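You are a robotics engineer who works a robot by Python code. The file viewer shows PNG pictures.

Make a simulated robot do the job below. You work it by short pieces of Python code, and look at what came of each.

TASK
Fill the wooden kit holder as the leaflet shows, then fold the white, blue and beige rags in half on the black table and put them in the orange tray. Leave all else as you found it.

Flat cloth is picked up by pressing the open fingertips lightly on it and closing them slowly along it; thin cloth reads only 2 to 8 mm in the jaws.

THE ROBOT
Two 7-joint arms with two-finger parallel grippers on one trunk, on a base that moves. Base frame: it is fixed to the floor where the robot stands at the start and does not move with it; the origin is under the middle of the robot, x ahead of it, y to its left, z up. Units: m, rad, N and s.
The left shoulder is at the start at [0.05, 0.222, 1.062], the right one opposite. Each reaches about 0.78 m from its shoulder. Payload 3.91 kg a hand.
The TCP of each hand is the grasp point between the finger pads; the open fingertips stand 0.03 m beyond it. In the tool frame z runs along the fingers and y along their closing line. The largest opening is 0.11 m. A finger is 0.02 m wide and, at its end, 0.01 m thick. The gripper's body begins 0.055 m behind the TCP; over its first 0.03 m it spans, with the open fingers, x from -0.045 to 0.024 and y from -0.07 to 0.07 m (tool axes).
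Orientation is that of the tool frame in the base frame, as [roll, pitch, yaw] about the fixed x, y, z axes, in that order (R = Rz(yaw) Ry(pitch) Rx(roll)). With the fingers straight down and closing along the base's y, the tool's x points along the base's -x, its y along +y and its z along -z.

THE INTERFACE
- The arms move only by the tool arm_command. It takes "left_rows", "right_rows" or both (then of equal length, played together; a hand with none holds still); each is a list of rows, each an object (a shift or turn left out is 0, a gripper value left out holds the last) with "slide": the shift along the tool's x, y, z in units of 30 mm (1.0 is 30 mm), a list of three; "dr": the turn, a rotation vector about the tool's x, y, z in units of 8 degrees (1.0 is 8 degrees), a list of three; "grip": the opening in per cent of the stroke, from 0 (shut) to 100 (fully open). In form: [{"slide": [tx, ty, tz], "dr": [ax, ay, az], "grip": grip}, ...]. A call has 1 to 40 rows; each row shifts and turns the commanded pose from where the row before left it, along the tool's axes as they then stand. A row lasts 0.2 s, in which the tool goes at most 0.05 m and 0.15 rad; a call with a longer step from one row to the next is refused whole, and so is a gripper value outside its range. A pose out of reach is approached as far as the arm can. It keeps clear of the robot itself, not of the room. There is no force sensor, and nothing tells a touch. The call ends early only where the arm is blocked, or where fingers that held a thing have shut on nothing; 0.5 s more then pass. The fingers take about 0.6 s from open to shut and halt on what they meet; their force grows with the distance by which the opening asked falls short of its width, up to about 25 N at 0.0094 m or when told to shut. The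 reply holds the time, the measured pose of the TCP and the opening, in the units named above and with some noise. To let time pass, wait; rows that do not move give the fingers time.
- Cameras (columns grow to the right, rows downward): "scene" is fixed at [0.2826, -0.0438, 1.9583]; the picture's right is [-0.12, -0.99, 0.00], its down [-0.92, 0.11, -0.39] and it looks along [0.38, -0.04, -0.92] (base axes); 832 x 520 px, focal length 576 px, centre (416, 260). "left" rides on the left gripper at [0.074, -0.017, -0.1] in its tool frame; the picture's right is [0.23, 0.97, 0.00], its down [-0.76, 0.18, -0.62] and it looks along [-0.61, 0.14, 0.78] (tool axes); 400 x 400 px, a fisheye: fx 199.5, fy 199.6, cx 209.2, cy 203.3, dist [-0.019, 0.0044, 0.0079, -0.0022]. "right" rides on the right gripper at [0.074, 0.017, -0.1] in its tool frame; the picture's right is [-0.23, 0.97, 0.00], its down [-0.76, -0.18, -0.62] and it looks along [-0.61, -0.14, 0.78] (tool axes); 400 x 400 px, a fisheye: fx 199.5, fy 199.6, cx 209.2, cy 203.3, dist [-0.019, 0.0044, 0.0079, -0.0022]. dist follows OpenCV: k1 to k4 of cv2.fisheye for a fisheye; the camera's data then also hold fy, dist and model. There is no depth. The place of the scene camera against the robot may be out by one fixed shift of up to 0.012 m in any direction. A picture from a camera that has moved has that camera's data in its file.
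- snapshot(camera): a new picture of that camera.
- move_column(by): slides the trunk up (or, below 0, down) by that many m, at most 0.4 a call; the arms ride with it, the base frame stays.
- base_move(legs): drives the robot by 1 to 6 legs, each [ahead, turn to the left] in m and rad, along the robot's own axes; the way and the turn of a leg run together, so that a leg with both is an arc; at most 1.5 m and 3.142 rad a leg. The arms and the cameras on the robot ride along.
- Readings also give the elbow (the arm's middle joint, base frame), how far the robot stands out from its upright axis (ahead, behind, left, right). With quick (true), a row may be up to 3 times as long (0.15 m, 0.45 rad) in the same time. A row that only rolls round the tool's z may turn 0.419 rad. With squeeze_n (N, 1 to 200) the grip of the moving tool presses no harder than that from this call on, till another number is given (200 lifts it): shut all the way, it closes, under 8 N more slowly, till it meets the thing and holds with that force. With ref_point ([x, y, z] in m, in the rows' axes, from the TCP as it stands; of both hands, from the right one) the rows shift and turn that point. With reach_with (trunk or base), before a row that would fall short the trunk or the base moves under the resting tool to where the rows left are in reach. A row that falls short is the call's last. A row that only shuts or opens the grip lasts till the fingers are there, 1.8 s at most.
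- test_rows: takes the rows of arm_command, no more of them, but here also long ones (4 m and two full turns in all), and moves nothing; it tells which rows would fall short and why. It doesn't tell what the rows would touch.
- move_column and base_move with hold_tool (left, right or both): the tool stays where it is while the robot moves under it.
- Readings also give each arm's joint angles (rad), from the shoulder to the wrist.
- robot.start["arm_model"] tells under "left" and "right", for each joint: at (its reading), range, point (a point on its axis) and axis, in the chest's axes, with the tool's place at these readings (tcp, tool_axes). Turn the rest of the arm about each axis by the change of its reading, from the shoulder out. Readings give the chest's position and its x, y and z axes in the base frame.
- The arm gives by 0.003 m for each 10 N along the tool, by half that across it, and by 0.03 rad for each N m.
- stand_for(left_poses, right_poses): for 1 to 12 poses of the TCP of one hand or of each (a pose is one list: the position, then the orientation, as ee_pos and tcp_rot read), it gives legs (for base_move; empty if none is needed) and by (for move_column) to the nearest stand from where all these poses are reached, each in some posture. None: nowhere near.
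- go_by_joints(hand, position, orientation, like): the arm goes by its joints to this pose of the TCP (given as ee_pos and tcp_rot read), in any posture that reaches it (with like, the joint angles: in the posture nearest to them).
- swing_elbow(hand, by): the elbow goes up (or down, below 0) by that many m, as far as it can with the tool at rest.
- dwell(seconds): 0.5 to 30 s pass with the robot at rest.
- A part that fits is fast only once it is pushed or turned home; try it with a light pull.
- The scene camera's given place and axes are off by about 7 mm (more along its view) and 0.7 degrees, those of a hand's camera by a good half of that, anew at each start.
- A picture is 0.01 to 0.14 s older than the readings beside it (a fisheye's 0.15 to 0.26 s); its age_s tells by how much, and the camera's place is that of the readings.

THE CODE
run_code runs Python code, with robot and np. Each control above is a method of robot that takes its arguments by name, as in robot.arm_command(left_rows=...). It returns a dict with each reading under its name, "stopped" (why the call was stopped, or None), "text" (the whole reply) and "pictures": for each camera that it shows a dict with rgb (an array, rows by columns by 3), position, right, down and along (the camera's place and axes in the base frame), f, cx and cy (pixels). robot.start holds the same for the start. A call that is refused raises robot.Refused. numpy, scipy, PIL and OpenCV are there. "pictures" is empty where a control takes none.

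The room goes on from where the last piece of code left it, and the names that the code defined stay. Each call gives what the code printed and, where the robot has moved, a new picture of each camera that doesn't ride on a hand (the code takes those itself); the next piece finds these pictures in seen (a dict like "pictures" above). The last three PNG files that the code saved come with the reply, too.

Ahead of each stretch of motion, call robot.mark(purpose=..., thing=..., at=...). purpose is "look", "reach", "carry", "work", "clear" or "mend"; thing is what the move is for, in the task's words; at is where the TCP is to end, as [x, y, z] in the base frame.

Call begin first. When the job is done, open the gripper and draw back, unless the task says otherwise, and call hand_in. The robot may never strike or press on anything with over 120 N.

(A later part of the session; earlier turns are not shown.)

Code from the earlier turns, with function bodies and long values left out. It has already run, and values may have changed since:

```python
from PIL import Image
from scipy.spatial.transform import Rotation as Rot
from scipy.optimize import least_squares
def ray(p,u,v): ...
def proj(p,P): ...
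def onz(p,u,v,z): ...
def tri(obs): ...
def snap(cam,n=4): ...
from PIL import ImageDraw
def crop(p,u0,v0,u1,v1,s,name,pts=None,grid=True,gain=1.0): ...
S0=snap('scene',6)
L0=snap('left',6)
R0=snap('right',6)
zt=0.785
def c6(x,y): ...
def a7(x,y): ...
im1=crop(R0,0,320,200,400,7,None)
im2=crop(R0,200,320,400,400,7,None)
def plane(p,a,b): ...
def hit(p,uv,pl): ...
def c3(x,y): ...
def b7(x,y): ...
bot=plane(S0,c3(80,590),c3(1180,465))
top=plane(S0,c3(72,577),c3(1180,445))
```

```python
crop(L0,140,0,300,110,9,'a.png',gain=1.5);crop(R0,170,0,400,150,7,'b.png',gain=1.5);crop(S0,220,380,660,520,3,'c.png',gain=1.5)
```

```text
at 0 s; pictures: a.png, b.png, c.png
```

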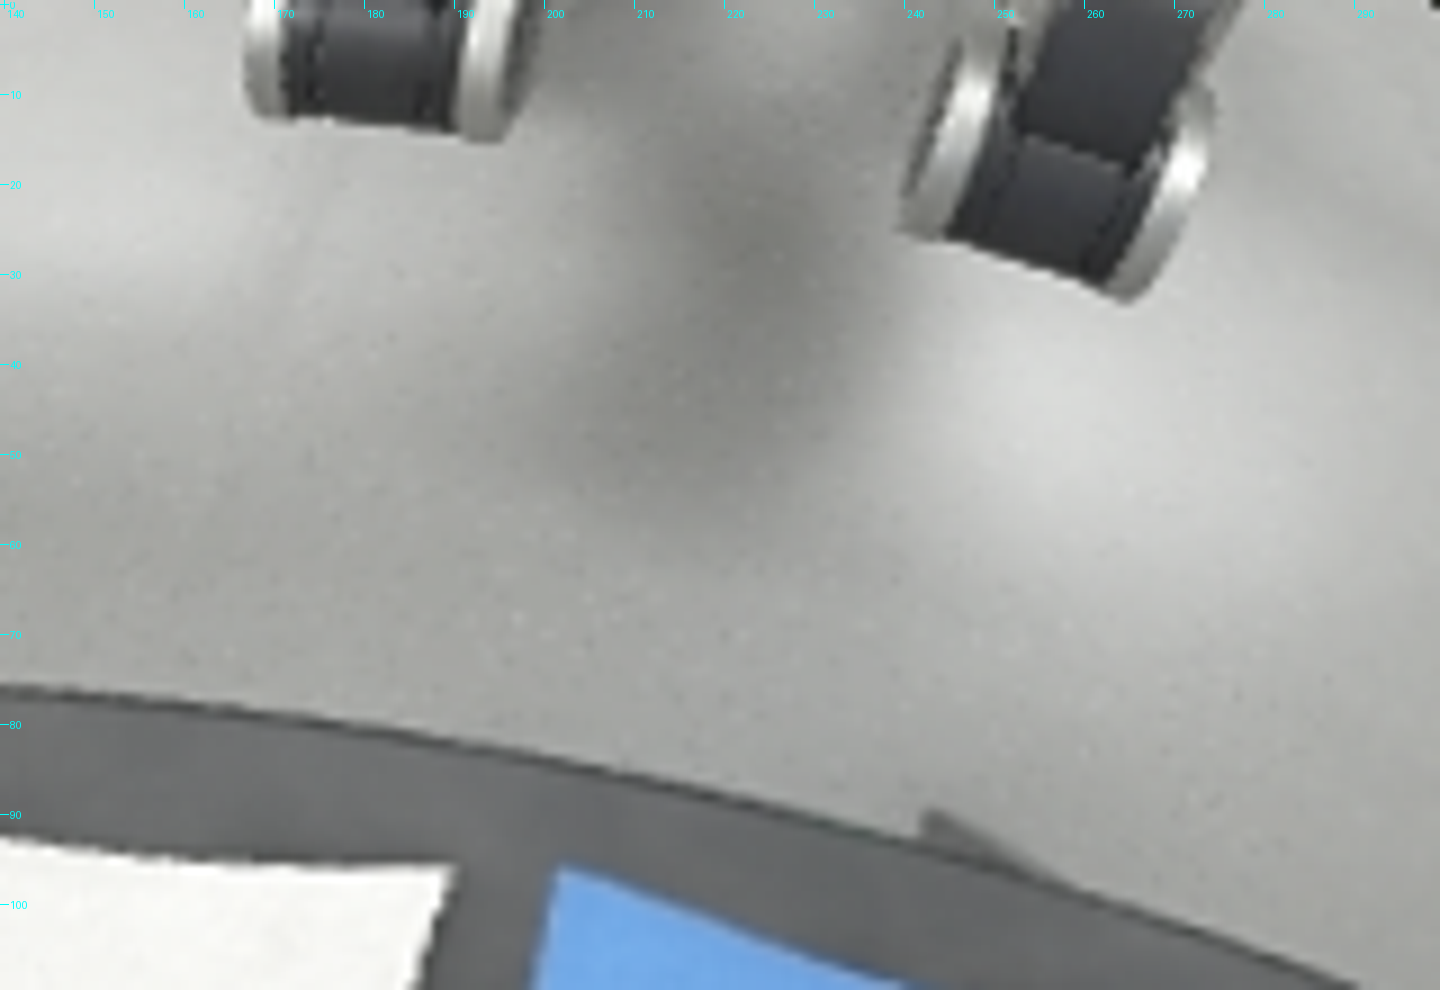

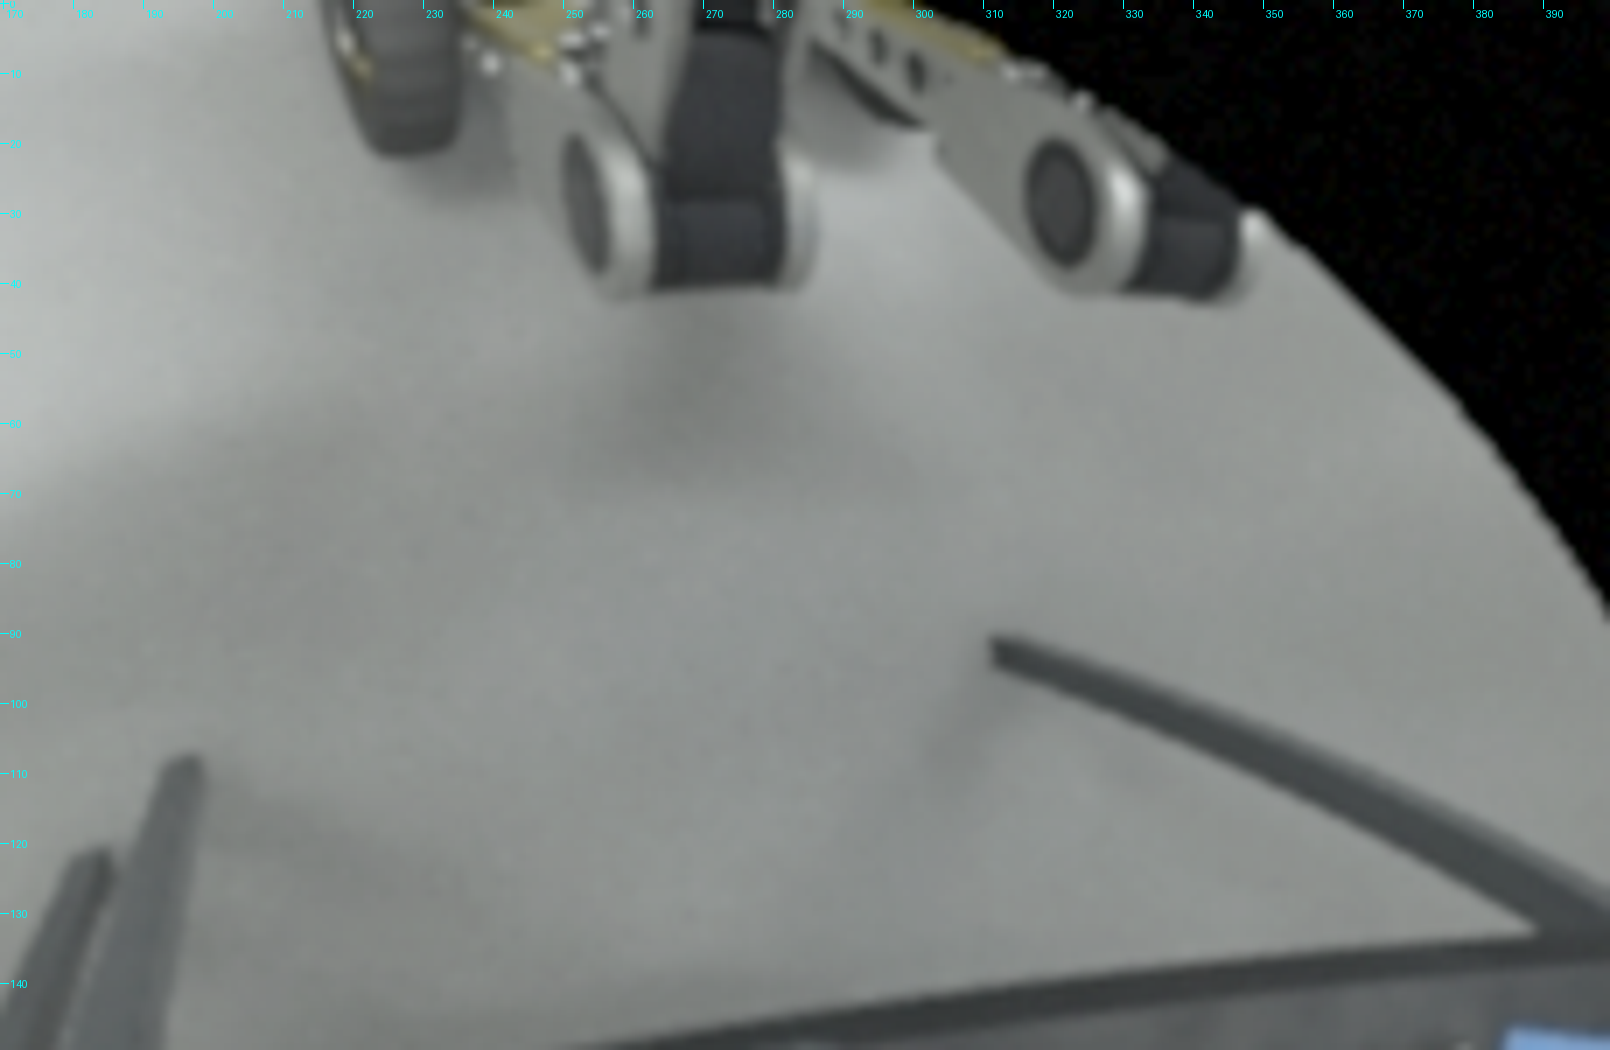

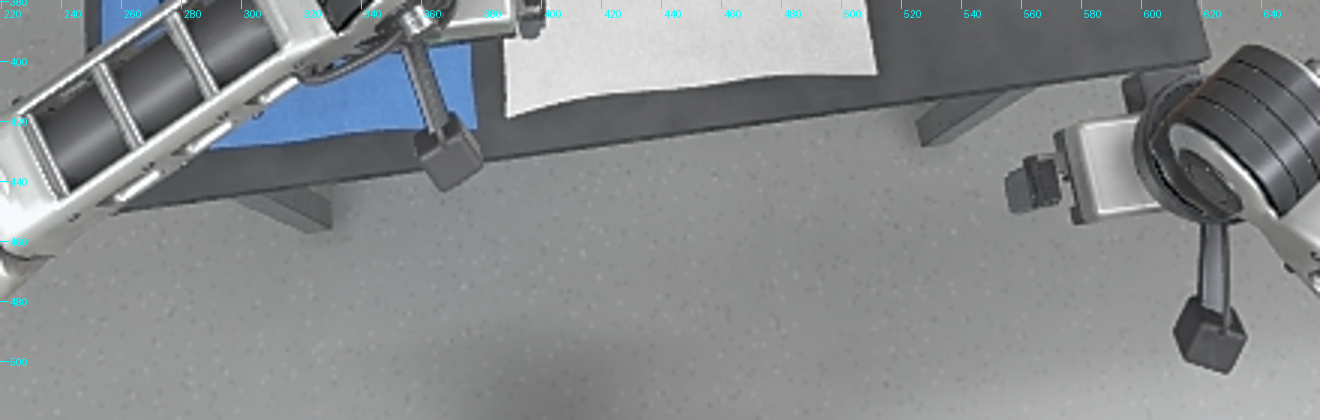

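```python
print('kneeR',tri([(L0,181,12),(R0,271,40)]))
print('kneeL',tri([(L0,253,28),(R0,336,42)]))
print('legs',onz(S0,330,455,0),onz(S0,527,427,0),onz(R0,311,93,0),onz(R0,196,108,0))
print('wheel',onz(R0,229,21,0.1))
print('table corners',onz(S0,623,399,zt),onz(S0,258,450,zt),onz(S0,245,193,zt))
for n,c in dict(white=[(389,419),(512.5,405),(493,287),(379,299.5)],blue=[(258,430),(378.5,422.5),(370,302.5),(253.5,315)],beige=[(250,305.5),(365.5,293),(358,192),(250,202.5)]).items():
    print(n,[onz(S0,*q,zt)[:2] for q in c])
print('tray rim',[onz(S0,*c3(*q),1.165) for q in [(47,520),(617,458),(585,173),(55,228)]])
print('tray bot',[onz(S0,*c3(*q),1.115) for q in [(78,563),(620,500),(580,223),(82,277)]])
AM=robot.start['arm_model']
def fk(h,q):
    m=AM[h];R=np.eye(3);t=np.zeros(3);pts=[]
    for i in range(7):
        a=np.array(m['axis'][i]);a/=np.linalg.norm(a);p=np.array(m['point'][i])
        pts.append(R@p+t)
        Ri=Rot.from_rotvec(a*(q[i]-m['at'][i])).as_matrix()
        t=R@(p-Ri@p)+t;R=R@Ri
    return R@np.array(m['tcp'])+t,R@np.array(m['tool_axes']).T,np.array(pts)
def Rt(tilt=0,az=0,roll=0):
    # tilt (deg): fingers lean ahead toward azimuth az; roll 0: camera toward robot, 180: camera on top
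    R0_=np.diag([-1.,1,-1])
    return Rot.from_euler('z',az,degrees=True).as_matrix()@Rot.from_euler('y',-tilt,degrees=True).as_matrix()@R0_@Rot.from_euler('z',roll,degrees=True).as_matrix()
def rpy(R): return Rot.from_matrix(R).as_euler('xyz').tolist()
print(Rt(35,0,180))
poses=[[.925,-.38,.825]+rpy(Rt(35,0,180)),[.94,-.245,.825]+rpy(Rt(35,0,180)),[.835,-.09,.83]+rpy(Rt(35,0,180)),[.535,-.385,.82]+rpy(Rt(35,0,180)),[.76,-.27,.83]+rpy(Rt(35,0,180))]
print(robot.stand_for(right_poses=poses))
print(robot.stand_for(right_poses=poses,left_poses=[[.945,-.017,.82]+rpy(Rt(35,0,180))]))
```

```text
kneeR (array([ 0.1979, -0.1235,  0.4286]), [0.0007, 0.0007])
kneeL (array([0.2002, 0.1128, 0.4344]), [0.0006, 0.0006])
legs [0.4511 0.2159 0.    ] [ 0.4636 -0.4321  0.    ] [0.4637 0.2081 0.    ] [ 0.4577 -0.4481  0.    ]
wheel [ 0.0422 -0.1907  0.1   ]
table corners [ 0.4222 -0.4779  0.785 ] [0.4089 0.2499 0.785 ] [0.9835 0.2739 0.785 ]
white [array([ 0.4377, -0.0081]), array([ 0.4362, -0.2557]), array([ 0.688 , -0.2589]), array([ 0.6882, -0.0112])]
blue [array([0.4466, 0.2495]), array([0.4334, 0.0131]), array([0.6837, 0.0086]), array([0.6845, 0.2565])]
beige [array([0.7066, 0.2638]), array([0.7062, 0.0164]), array([0.9558, 0.0133]), array([0.9571, 0.2625])]
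tray rim [array([0.8044, 0.2656, 1.165 ]), array([ 0.8079, -0.0385,  1.165 ]), array([ 1.0049, -0.0372,  1.165 ]), array([1.0001, 0.2684, 1.165 ])]
tray bot [array([0.8072, 0.2669, 1.115 ]), array([ 0.8129, -0.0373,  1.115 ]), array([ 1.012 , -0.0306,  1.115 ]), array([1.0061, 0.2706, 1.115 ])]
[[ 0.8192  0.      0.5736]
 [ 0.     -1.      0.    ]
 [ 0.5736  0.     -0.8192]]
{'stopped': None, 'text': 'legs: [[0.225, 0.0], [0.0, 0.524]]\nby: 0.0', 'legs': [[0.225, 0.0], [0.0, 0.524]], 'by': 0.0, 'pictures': {}}
{'stopped': None, 'text': 'legs: [[0.0, -0.244], [0.3092, 0.0], [0.0, 0.244]]\nby: 0.1', 'legs': [[0.0, -0.244], [0.3092, 0.0], [0.0, 0.244]], 'by': 0.1, 'pictures': {}}
at 0 s; pictures: scene
```

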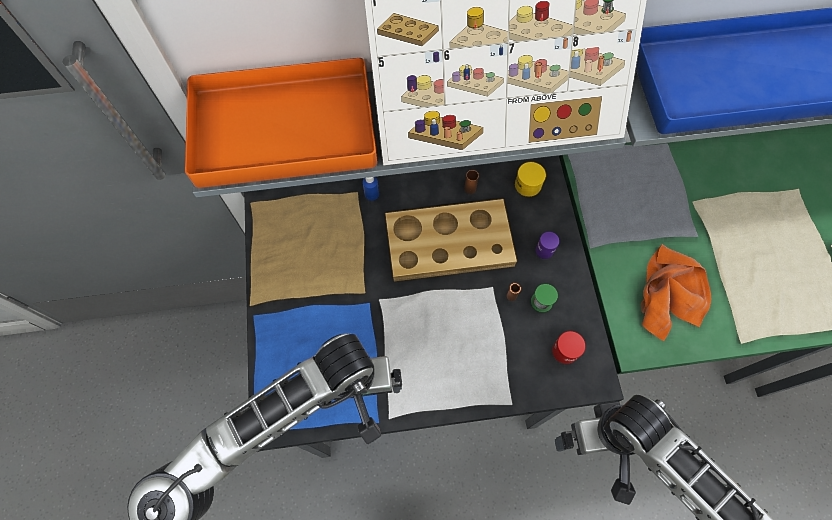

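```python
from scipy.spatial.transform import Slerp
ST=dict(robot.start)
def upd(r):
    for k,v in r.items():
        if k not in('pictures','text'): ST[k]=v
    return r
def pose(h): return np.array(ST[h+'_ee_pos'],float),Rot.from_euler('xyz',ST[h+'_tcp_rot']).as_matrix()
def torows(p0,R0,poses,grips=None):
    rows=[];p,R=p0,R0
    for i,(q,Q) in enumerate(poses):
        row={'slide':(R.T@(q-p)/0.03).tolist(),'dr':(Rot.from_matrix(R.T@Q).as_rotvec()/np.radians(8)).tolist()}
        if grips is not None and grips[i] is not None: row['grip']=float(grips[i])
        rows.append(row);p,R=q,Q
    return rows
def line(p0,R0,p1,R1,n):
    sl=Slerp([0,1],Rot.from_matrix([R0,R1]))
    return [(p0+(np.array(p1)-p0)*t,sl(t).as_matrix()) for t in np.arange(1,n+1)/n]
p0,R0_=pose('right')
for R,z in [(Rt(0,0,90),0.72),(Rt(-45,-45,90),0.78),(Rt(0,0,0),0.72)]:
    ps=line(p0,R0_,[.33,-.1,z],R,8); ps+=line(*ps[-1],[0.03,-.1,z],R,30)
    t=robot.test_rows(right_rows=torows(p0,R0_,ps)); print(t['text'][:1500]);print(t.keys())
```

```text
right hand would fall short: row 7, 8, 9, 10, 11, 12, 13, 14, 15, 16, 17, 18, 19, 20, 21, 22, 23, 24, 25, 26, 27, 28, 29, 30, 31, 32, 33, 34, 35, 36, 37, 38 (row 7: joint 1, 2 at its end (1 is at the shoulder); short by 0.035 m and 0.157 rad; no clear posture reaches the last pose from here; it does with the base -0.2 m ahead and 0.0 to the left; with reach_with the robot looks for a place from which the rows are in reach)
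dict_keys(['stopped', 'text', 'right hand would fall short', 'pictures'])
right hand would fall short: row 7, 8, 9, 10, 11, 12, 13, 14, 15, 16, 17, 18, 19, 20, 21, 22, 23, 24, 25, 26, 27, 28, 29, 30, 31, 32, 33, 34, 35, 36, 37, 38 (row 7: joint 1, 2 at its end (1 is at the shoulder); short by 0.019 m and 0.14 rad; no clear posture reaches the last pose from here; it does with the base -0.2 m ahead and 0.0 to the left; with reach_with the robot looks for a place from which the rows are in reach)
dict_keys(['stopped', 'text', 'right hand would fall short', 'pictures'])
right hand would fall short: row 7, 8, 18, 19, 20, 21, 22, 23, 24, 25, 26, 27, 28, 29, 30, 31, 32, 33, 34, 35, 36, 37, 38 (row 7: joint 1, 2 at its end (1 is at the shoulder); short by 0.035 m and 0.0 rad; no clear posture reaches the last pose from here; it does with the base 0.2 m ahead and 0.0 to the left; with reach_with the robot looks for a place from which the rows are in reach)
dict_keys(['stopped', 'text', 'right hand would fall short', 'pictures'])
at 0 s; pictures: scene
```

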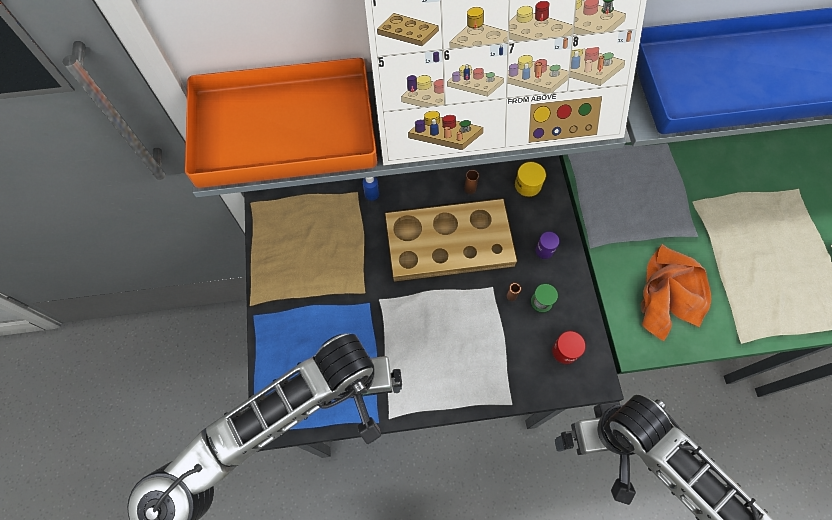

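```python
upd(robot.snapshot(camera='scene')); print({k:ST[k] for k in ['clock','right_ee_pos','left_ee_pos','robot x, y, heading']})
def ik(h,p,R,q0,chest,w=0.02,qref=None):
    m=AM[h];lo,hi=np.array(m['range']).T
    qref=np.array(q0 if qref is None else qref)
    def f(q):
        t,Q,_=fk(h,q); return np.r_[(t+chest-p)*10,Rot.from_matrix(Q.T@R).as_rotvec()*2,w*(q-qref)]
    s=least_squares(f,np.clip(q0,lo+.03,hi-.03),bounds=(lo+.02,hi-.02))
    t,Q,pts=fk(h,s.x); return s.x,np.linalg.norm(t+chest-p),np.linalg.norm(Rot.from_matrix(Q.T@R).as_rotvec()),pts+chest
for dx in (0.22,0.25,0.28):
  print('dx',dx)
  for sg in (1,-1):
    p0,R0_=pose('right'); off=np.array([dx,0,0])
    W=[([.66,-.37,.95],Rt(20,0,sg*90)),([.76,-.38,.93],Rt(40,0,sg*179)),([.915,-.38,.845],Rt(40,0,180)),([.825,-.09,.86],Rt(40,15,180)),([.62,-.3,.93],Rt(35,30,180)),([.53,-.39,.845],Rt(35,40,180)),([.825,-.17,.86],Rt(35,10,180)),([.64,-.36,.84],Rt(40,20,180)),([.935,-.02,.85],Rt(40,15,180)),([.93,-.25,.845],Rt(40,30,180))]
    for part in ([0,1,2,3,4,5,6,7],[0,1,8,9]):
        ps=[(p0,R0_)]
        for i in part: ps+=line(*ps[-1],np.array(W[i][0])-off,W[i][1],4)
        t=robot.test_rows(right_rows=torows(p0,R0_,ps[1:])); print(sg,t['text'][:330])
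```

```text
{'clock': 0.0, 'right_ee_pos': [0.3435, -0.3502, 0.9792], 'left_ee_pos': [0.4648, 0.0306, 1.0301], 'robot x, y, heading': [-0.0012, 0.0014, 0.002]}
dx 0.22
1 right hand would fall short: row 8, 9, 10, 11, 12, 13, 14, 15, 16, 17, 18, 19, 27, 28, 29, 30, 31 (row 8: joint 2, 7 at its end (1 is at the shoulder); short by 0.009 m and 0.14 rad; another posture of the arm reaches the last pose; with reach_with the robot looks for a place from which the rows are in reach)
1 right hand would fall short: row 8, 9, 10, 11, 12, 13, 14, 15, 16 (row 8: joint 2, 7 at its end (1 is at the shoulder); short by 0.009 m and 0.14 rad; another posture of the arm reaches the last pose; with reach_with the robot looks for a place from which the rows are in reach)
-1 right hand would fall short: row 12, 13, 14, 15, 16, 17, 21, 22, 23, 24, 25, 28 (row 12: joint 1, 2, 7 at its end (1 is at the shoulder); short by 0.035 m and 0.0 rad; another posture of the arm reaches the last pose; with reach_with the robot looks for a place from which the rows are in reach)
-1 right hand would fall short: row 11, 12, 13, 14, 15, 16 (row 11: joint 1, 2 at its end (1 is at the shoulder); short by 0.104 m and 0.07 rad; another posture of the arm reaches the last pose; with reach_with the robot looks for a place from which the rows are in reach)
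dx 0.25
1 right hand would fall short: row 8, 9, 10, 11, 12, 13, 14, 15, 16, 17, 18, 19, 27, 28, 29, 30 (row 8: joint 2, 7 at its end (1 is at the shoulder); short by 0.012 m and 0.192 rad; another posture of the arm reaches the last pose; with reach_with the robot looks for a place from which the rows are in reach)
1 right hand would fall short: row 8, 9, 10, 11, 12, 13, 14, 15, 16 (row 8: joint 2, 7 at its end (1 is at the shoulder); short by 0.012 m and 0.192 rad; another posture of the arm reaches the last pose; with reach_with the robot looks for a place from which the rows are in reach)
-1 right hand would fall short: row 12, 15, 16, 17, 21, 22, 23, 24, 25 (row 12: joint 1, 2, 7 at its end (1 is at the shoulder); short by 0.009 m and 0.0 rad; another posture of the arm reaches the last pose; with reach_with the robot looks for a place from which the rows are in reach)
-1 right hand would fall short: row 11, 12, 13, 14, 15, 16 (row 11: joint 1, 2 at its end (1 is at the shoulder); short by 0.08 m and 0.052 rad; another posture of the arm reaches the last pose; with reach_with the robot looks for a place from which the rows are in reach)
dx 0.28
1 right hand would fall short: row 8, 9, 10, 11, 12, 13, 14, 15, 16, 17, 18, 19, 27, 28, 29, 30 (row 8: joint 2, 7 at its end (1 is at the shoulder); short by 0.013 m and 0.209 rad; another posture of the arm reaches the last pose; with reach_with the robot looks for a place from which the rows are in reach)
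1 right hand would fall short: row 8, 9, 10, 11, 12, 13, 14, 15, 16 (row 8: joint 2, 7 at its end (1 is at the shoulder); short by 0.013 m and 0.209 rad; another posture of the arm reaches the last pose; with reach_with the robot looks for a place from which the rows are in reach)
-1 right hand would fall short: row 16, 21, 22, 23, 24, 25 (row 16: joint 1, 2 at its end (1 is at the shoulder); short by 0.067 m and 0.052 rad; another posture of the arm reaches the last pose; with reach_with the robot looks for a place from which the rows are in reach)
-1 right hand would fall short: row 11, 12, 13, 14, 15, 16 (row 11: joint 1, 2 at its end (1 is at the shoulder); short by 0.058 m and 0.035 rad; another posture of the arm reaches the last pose; with reach_with the robot looks for a place from which the rows are in reach)
at 0 s; pictures: scene
```

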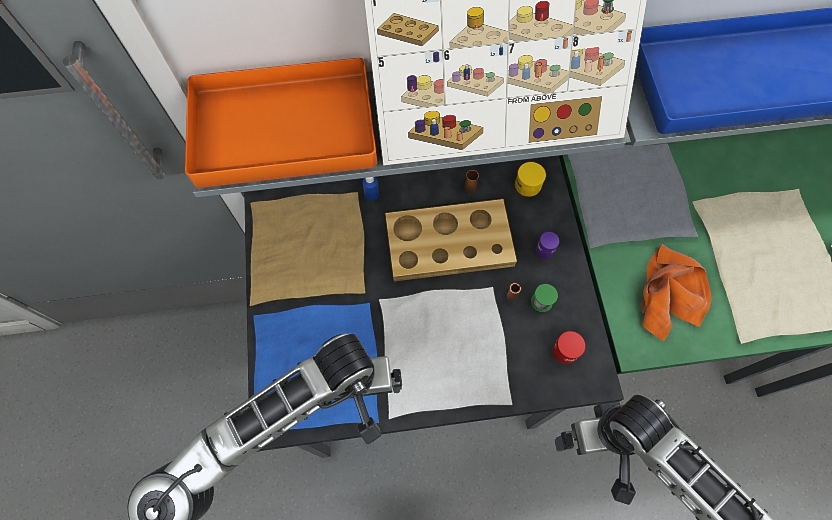

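```python
import time; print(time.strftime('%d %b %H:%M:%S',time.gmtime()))
rng=np.random.default_rng(0)
def allik(h,p,R,chest,n=40):
    lo,hi=np.array(AM[h]['range']).T;out=[]
    for _ in range(n):
        q0=lo+(hi-lo)*(0.1+0.8*rng.random(7))
        q,e,a,pts=ik(h,np.array(p),R,q0,chest,w=0.003)
        if e<0.001 and a<0.01: out.append((min((q-lo).min(),(hi-q).min()),q,pts[3]))
    return sorted(out,key=lambda x:-x[0])
ch=np.array([.26,0,1.062])
for p,R in [([.915,-.38,.845],Rt(40,0,180)),([.825,-.09,.86],Rt(40,15,180)),([.53,-.39,.845],Rt(35,30,180))]:
    print(p)
    for m,q,e in allik('right',p,R,ch,24)[:9]: print(round(m,2),q.round(2),e.round(2))
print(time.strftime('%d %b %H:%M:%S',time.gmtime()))
```

```text
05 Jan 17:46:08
[0.915, -0.38, 0.845]
0.96 [ 1.38  0.88 -1.49  1.15 -1.9   0.8   0.39] [ 0.51 -0.44  1.02]
0.78 [ 1.54  0.87 -1.79  1.15 -1.77  0.69  0.43] [ 0.52 -0.44  1.05]
0.58 [ 0.97  0.73 -0.69  1.15 -2.28  1.08  0.19] [ 0.51 -0.41  0.95]
0.53 [ 0.94  0.7  -0.61  1.15 -2.33  1.11  0.15] [ 0.51 -0.4   0.94]
0.53 [ 0.94  0.7  -0.6   1.15 -2.33  1.11  0.15] [ 0.51 -0.4   0.94]
0.44 [ 0.89  0.63 -0.45  1.15 -2.42  1.17  0.09] [ 0.51 -0.39  0.92]
0.29 [ 0.88  0.11  0.41  1.15  0.03 -1.36  2.71] [ 0.55 -0.26  0.89]
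0.27 [ 1.07 -0.13  0.91  1.15 -0.38 -1.31  2.39] [ 0.58 -0.2   0.93]
0.21 [ 0.83  0.45 -0.13  1.15 -2.66  1.27 -0.08] [ 0.52 -0.35  0.9 ]
[0.825, -0.09, 0.86]
0.8 [ 1.38  0.59 -1.5   1.72  0.84 -1.12 -2.15] [ 0.56 -0.37  1.01]
0.63 [ 1.55  0.59 -1.73  1.72 -2.23  1.01  1.11] [ 0.57 -0.37  1.05]
0.61 [ 1.5   0.59 -1.67  1.72 -2.25  1.04  1.08] [ 0.57 -0.37  1.04]
0.57 [ 1.4   0.59 -1.53  1.72 -2.29  1.11  1.01] [ 0.56 -0.37  1.02]
0.34 [ 1.92  0.45 -2.23  1.72 -2.11  0.71  1.37] [ 0.57 -0.34  1.14]
0.26 [ 0.89  0.41 -0.83  1.72 -2.6   1.43  0.61] [ 0.54 -0.33  0.9 ]
0.14 [ 0.78  0.29 -0.66  1.72 -2.72  1.5   0.47] [ 0.52 -0.3   0.87]
0.02 [ 0.69  0.17 -0.51  1.72 -2.84  1.56  0.32] [ 0.51 -0.26  0.85]
0.02 [ 0.56 -0.28 -0.08  1.72 -0.12 -1.6   2.98] [ 0.48 -0.14  0.83]
[0.53, -0.39, 0.845]
0.16 [ 0.52  2.21 -1.24  2.35  2.33 -0.25  2.18] [ 0.23 -0.47  1.21]
0.16 [ 1.12  2.15 -1.57  2.35  1.8  -0.56  2.61] [ 0.18 -0.48  1.13]
0.16 [ 1.44  2.17 -1.76  2.35  1.69 -0.74  2.67] [ 0.16 -0.48  1.08]
0.16 [ 0.13  2.32 -1.06  2.35 -2.52 -0.21  0.84] [ 0.3  -0.45  1.25]
0.16 [ 2.44  0.35  2.17  2.35 -1.58 -1.    0.17] [ 0.5  -0.34  1.26]
0.16 [ 1.74 -0.02  1.92  2.35 -1.28 -1.8   0.28] [ 0.6  -0.24  1.11]
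0.16 [ 1.57  2.18 -1.83  2.35 -1.49  0.82 -0.47] [ 0.15 -0.48  1.06]
0.16 [ 1.17  2.15 -1.6   2.35 -1.36  0.59 -0.52] [ 0.17 -0.48  1.12]
0.16 [ 1.14  2.15 -1.59  2.35 -1.35  0.57 -0.52] [ 0.18 -0.48  1.12]
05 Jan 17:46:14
at 0 s; pictures: none, as the robot has not moved
```

```python
def dense(W,rad=0.04):
    # W: list of (p,R); corners rounded by quadratic blends
    P=[np.array(w[0],float) for w in W];Q=[w[1] for w in W]
    def mix(a,b,t):
        return a[0]+(b[0]-a[0])*t, a[1]@Rot.from_rotvec(Rot.from_matrix(a[1].T@b[1]).as_rotvec()*t).as_matrix()
    N=[(P[i],Q[i]) for i in range(len(W))]
    rads=rad if isinstance(rad,(list,tuple)) else [rad]*(len(W)-2)
    out=[N[0]]
    for i in range(1,len(W)):
        if i<len(W)-1:
            r=rads[i-1]
            fa=min(.5,r/max(np.linalg.norm(P[i]-P[i-1]),1e-6));fb=min(.5,r/max(np.linalg.norm(P[i+1]-P[i]),1e-6))
            a=mix(N[i],N[i-1],fa);b=mix(N[i],N[i+1],fb);s=out[-1]
            out+=[mix(s,a,t) for t in np.linspace(0,1,21)[1:]]
            out+=[mix(mix(a,N[i],t),mix(N[i],b,t),t) for t in np.linspace(0,1,13)[1:]]
        else:
            s=out[-1];out+=[mix(s,N[i],t) for t in np.linspace(0,1,21)[1:]]
    return out,mix
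def sample(W,v=0.035,w=0.13,rad=0.04,n=None,ease=(1.5,1.5)):
    D,mix=dense(W,rad)
    ds=[max(np.linalg.norm(b[0]-a[0])/v,np.linalg.norm(Rot.from_matrix(a[1].T@b[1]).as_rotvec())/w,1e-9) for a,b in zip(D,D[1:])]
    S=np.r_[0,np.cumsum(ds)]
    if n is None: n=max(2,int(np.ceil(S[-1]+(ease[0]+ease[1])/2)))
    tt=np.linspace(0,n,n*20+1);sp=np.minimum(1,np.minimum((tt+1e-3)/max(ease[0],1e-4),(n-tt+1e-3)/max(ease[1],1e-4)))
    c=np.r_[0,np.cumsum((sp[1:]+sp[:-1])/2)];c=c/c[-1]*S[-1]
    out=[]
    for s in c[20::20]:
        i=min(np.searchsorted(S,s,side='right')-1,len(ds)-1);out.append(mix(D[i],D[i+1],min(1,(s-S[i])/ds[i])))
    return out
def plan(h,W,grip=None,**k):
    p0,R0=pose(h);ps=sample([(p0,R0)]+list(W),**k);g=None
    if grip is not None:
        g0=ST[h+'_width']/0.0011;m=max(1,int(len(ps)*0.6))
        g=[float(np.clip(g0+(grip-g0)*min(1,(i+1)/m),0,100)) for i in range(len(ps))]
    return torows(p0,R0,ps,g)
def show(r):
    upd(r)
    print('stopped',r['stopped'],'t',r.get('clock'),'chest',r.get('chest position'),'base',r.get('robot x, y, heading'))
    for h in('left','right'):
        print(h,r[h+'_ee_pos'],r[h+'_tcp_rot'],'w',r[h+'_width'],'q',np.round(r[h+'_joint angles'],2),'el',r[h+'_elbow'])
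    if 'short' in r['text']: print(r['text'])
    return r
def go(h,W,grip=None,test=True,kw={},**k):
    rows=plan(h,W,grip,**k)
    if test:
        t=robot.test_rows(**{h+'_rows':rows})
        if 'would fall short: row' in t['text']: print('NOT MOVED',t['text']);return None
    return show(robot.arm_command(**{h+'_rows':rows},**kw))
for sg in(1,-1):
    rows=plan('left',[([.40,.18,1.02],Rt(5,0,sg*90)),([.33,.30,1.0],Rt(10,-10,sg*179))],w=.145,rad=.1)
    print(sg,len(rows),robot.test_rows(left_rows=rows)['text'])
q,e,a,pts=ik('right',np.array([.47,-.33,.98]),Rt(40,0,180),[1.5,1.2,-1.7,2.0,-1.8,0.7,0.42],np.array([0,0,1.062]),w=.003);print(q,e,a,pts)
```

```text
1 25 left hand would fall short: row 9, 10, 11, 12, 13, 14, 15, 16, 17, 18, 19, 20, 21, 22, 23, 24 (row 9: joint 6, 7 at its end (1 is at the shoulder); short by 0.006 m and 0.07 rad; another posture of the arm reaches the last pose; with reach_with the robot looks for a place from which the rows are in reach)
-1 22 every row is in reach
[ 1.7548  1.3706 -1.5422  2.1129 -1.9175  1.223   0.8021] 2.5553313014351484e-07 2.2730210257839773e-06 [[ 0.05   -0.1578  1.062 ]
 [ 0.05   -0.2222  1.062 ]
 [ 0.0674 -0.3097  1.0653]
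 [ 0.1273 -0.5099  1.077 ]
 [ 0.2069 -0.4624  1.0943]
 [ 0.3478 -0.33    1.1255]
 [ 0.3832 -0.33    1.0834]]
at 0 s; pictures: scene
```

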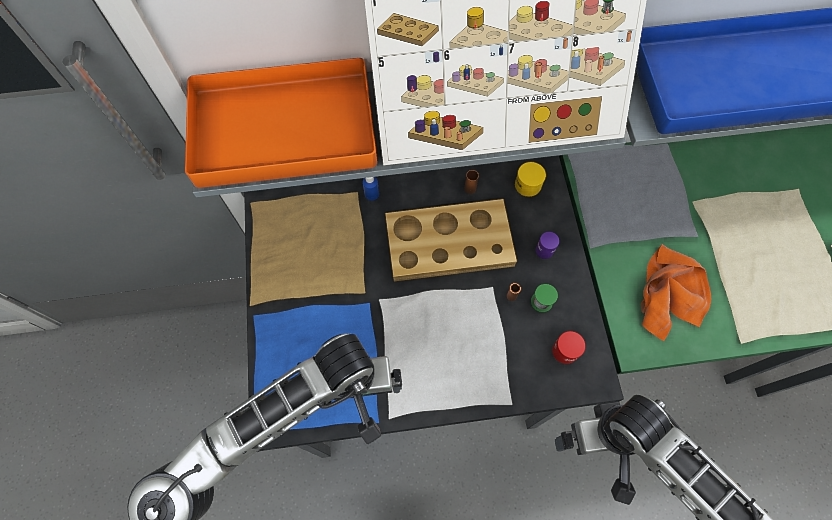

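```python
robot.mark(purpose='clear',thing='left hand out of the way of the kit holder',at=[.33,.30,1.0])
go('left',[([.40,.18,1.02],Rt(5,0,-90)),([.33,.30,1.0],Rt(5,-10,-179))],w=.14,rad=.1)
robot.mark(purpose='reach',thing='yellow can',at=[.47,-.33,.98])
r=show(robot.go_by_joints(hand='right',position=[.47,-.33,.98],orientation=rpy(Rt(40,0,180)),like=[1.7,1.37,-1.5,2.11,-1.9,1.22,0.8]))
L1=snap('left');R1=snap('right');S1=snap('scene',6)
Image.fromarray(np.hstack([L1['rgb'],R1['rgb']])).resize((1600,800),Image.LANCZOS).save('h.png')
```

```text
stopped None t 5.0 chest [-0.0, -0.0001, 1.0613] base [-0.0012, 0.0014, 0.002]
left [0.3294, 0.2997, 0.9999] [-3.14, -0.089, -0.187] w 0.1099 q [ 2.04  1.34 -1.59  2.19 -1.28  1.79  0.7 ] el [0.129, 0.507, 1.101]
right [0.3435, -0.3503, 0.9791] [-3.142, 0.0, -3.14] w 0.1099 q [-0.17  2.02  0.3   2.05  2.01 -1.47  0.56] el [0.091, -0.488, 1.19]
stopped None t 10.5 chest [-0.0, 0.0, 1.061] base [-0.0012, 0.0014, 0.002]
left [0.3297, 0.2996, 1.0002] [-3.138, -0.089, -0.19] w 0.1099 q [ 2.12  1.33 -1.68  2.19 -1.27  1.78  0.7 ] el [0.127, 0.507, 1.106]
right [0.4702, -0.3298, 0.9797] [-3.138, -0.696, -0.004] w 0.1099 q [ 1.64  1.37 -1.41  2.11 -1.92  1.25  0.79] el [0.129, -0.51, 1.069]
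at 11 s; pictures: scene, h.png
```

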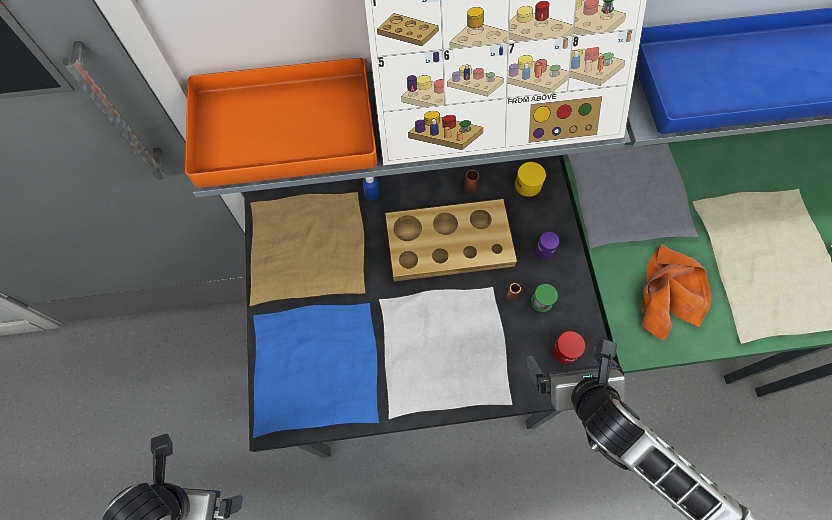

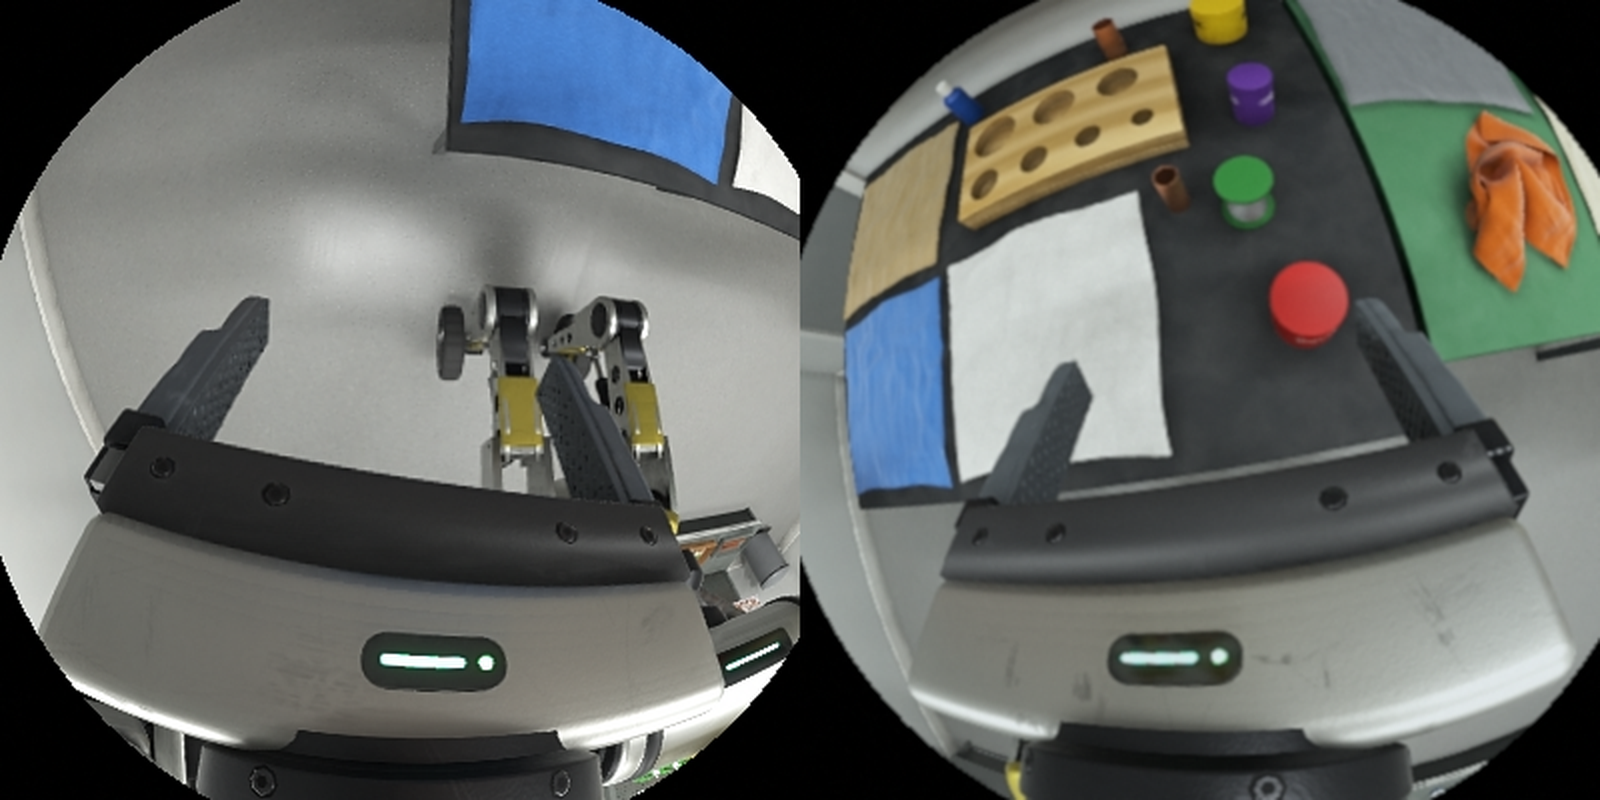

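```python
def ony(p,u,v,y):
    o,d=ray(p,u,v); return o+d*(y-o[1])/d[1]
for uv,y in [((258,189),.115),((260,222),.115),((260,245),.115),((320,190),-.125),((324,222),-.125),((335,258),-.125),((342,260),.08),((375,255),-.08),((358,257),0),((386,280),0),((390,300),0)]: print(uv,ony(L1,*uv,y))
pts=[proj(L1,[.16,y,z]) for y in np.arange(-.25,.26,.01) for z in(.785,.75)]
crop(L1,200,130,400,350,6,'a.png',pts=pts,gain=1.3)
```

```text
(258, 189) [0.0751 0.115  0.5305]
(260, 222) [0.003  0.115  0.6193]
(260, 245) [-0.0507  0.115   0.6709]
(320, 190) [ 0.0924 -0.125   0.5453]
(324, 222) [ 0.0147 -0.125   0.6357]
(335, 258) [-0.0299 -0.125   0.7676]
(342, 260) [0.1853 0.08   0.9456]
(375, 255) [ 0.1365 -0.08    0.9095]
(358, 257) [0.1535 0.     0.9199]
(386, 280) [0.1813 0.     1.0017]
(390, 300) [0.1677 0.     1.0347]
at 11 s; pictures: a.png
```

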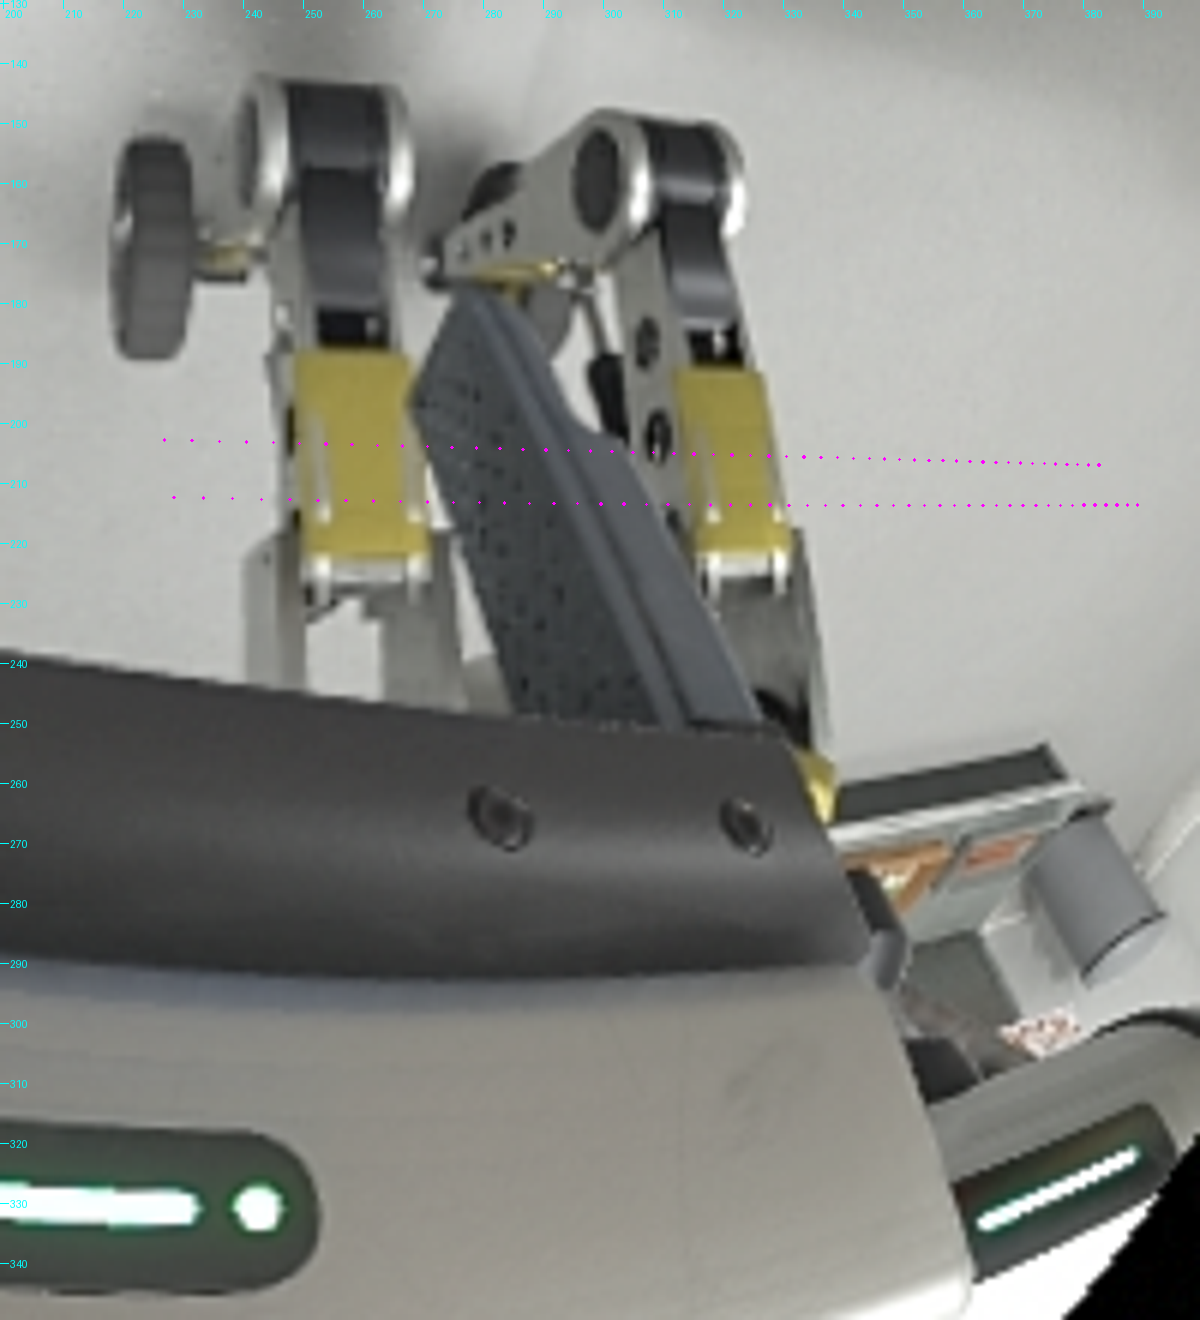

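```python
print(onz(L1,239,155,.43),onz(L1,217,172,.1),onz(L1,218,76,0))
P_R1=pose('right');P_L1=pose('left')
robot.mark(purpose='reach',thing='yellow can',at=[.72,-.33,.98])
r=show(robot.base_move(legs=[[0.25,0.0]]))
L2=snap('left');R2=snap('right',6);P_R2=pose('right')
crop(R2,0,0,400,280,4,'a.png');crop(L2,0,0,400,280,3,'b.png')
```

```text
[0.1573 0.1753 0.43  ] [-0.065   0.2253  0.1   ] [0.4584 0.2424 0.    ]
stopped None t 12.5 chest [0.2489, 0.0001, 1.061] base [0.2511, 0.0011, -0.001]
left [0.5781, 0.3001, 1.0001] [-3.138, -0.087, -0.188] w 0.1099 q [ 2.12  1.33 -1.68  2.19 -1.27  1.78  0.7 ] el [0.375, 0.507, 1.106]
right [0.7192, -0.3289, 0.9798] [-3.136, -0.695, -0.004] w 0.1099 q [ 1.64  1.37 -1.41  2.11 -1.92  1.25  0.79] el [0.379, -0.509, 1.069]
at 13 s; pictures: scene, a.png, b.png
```

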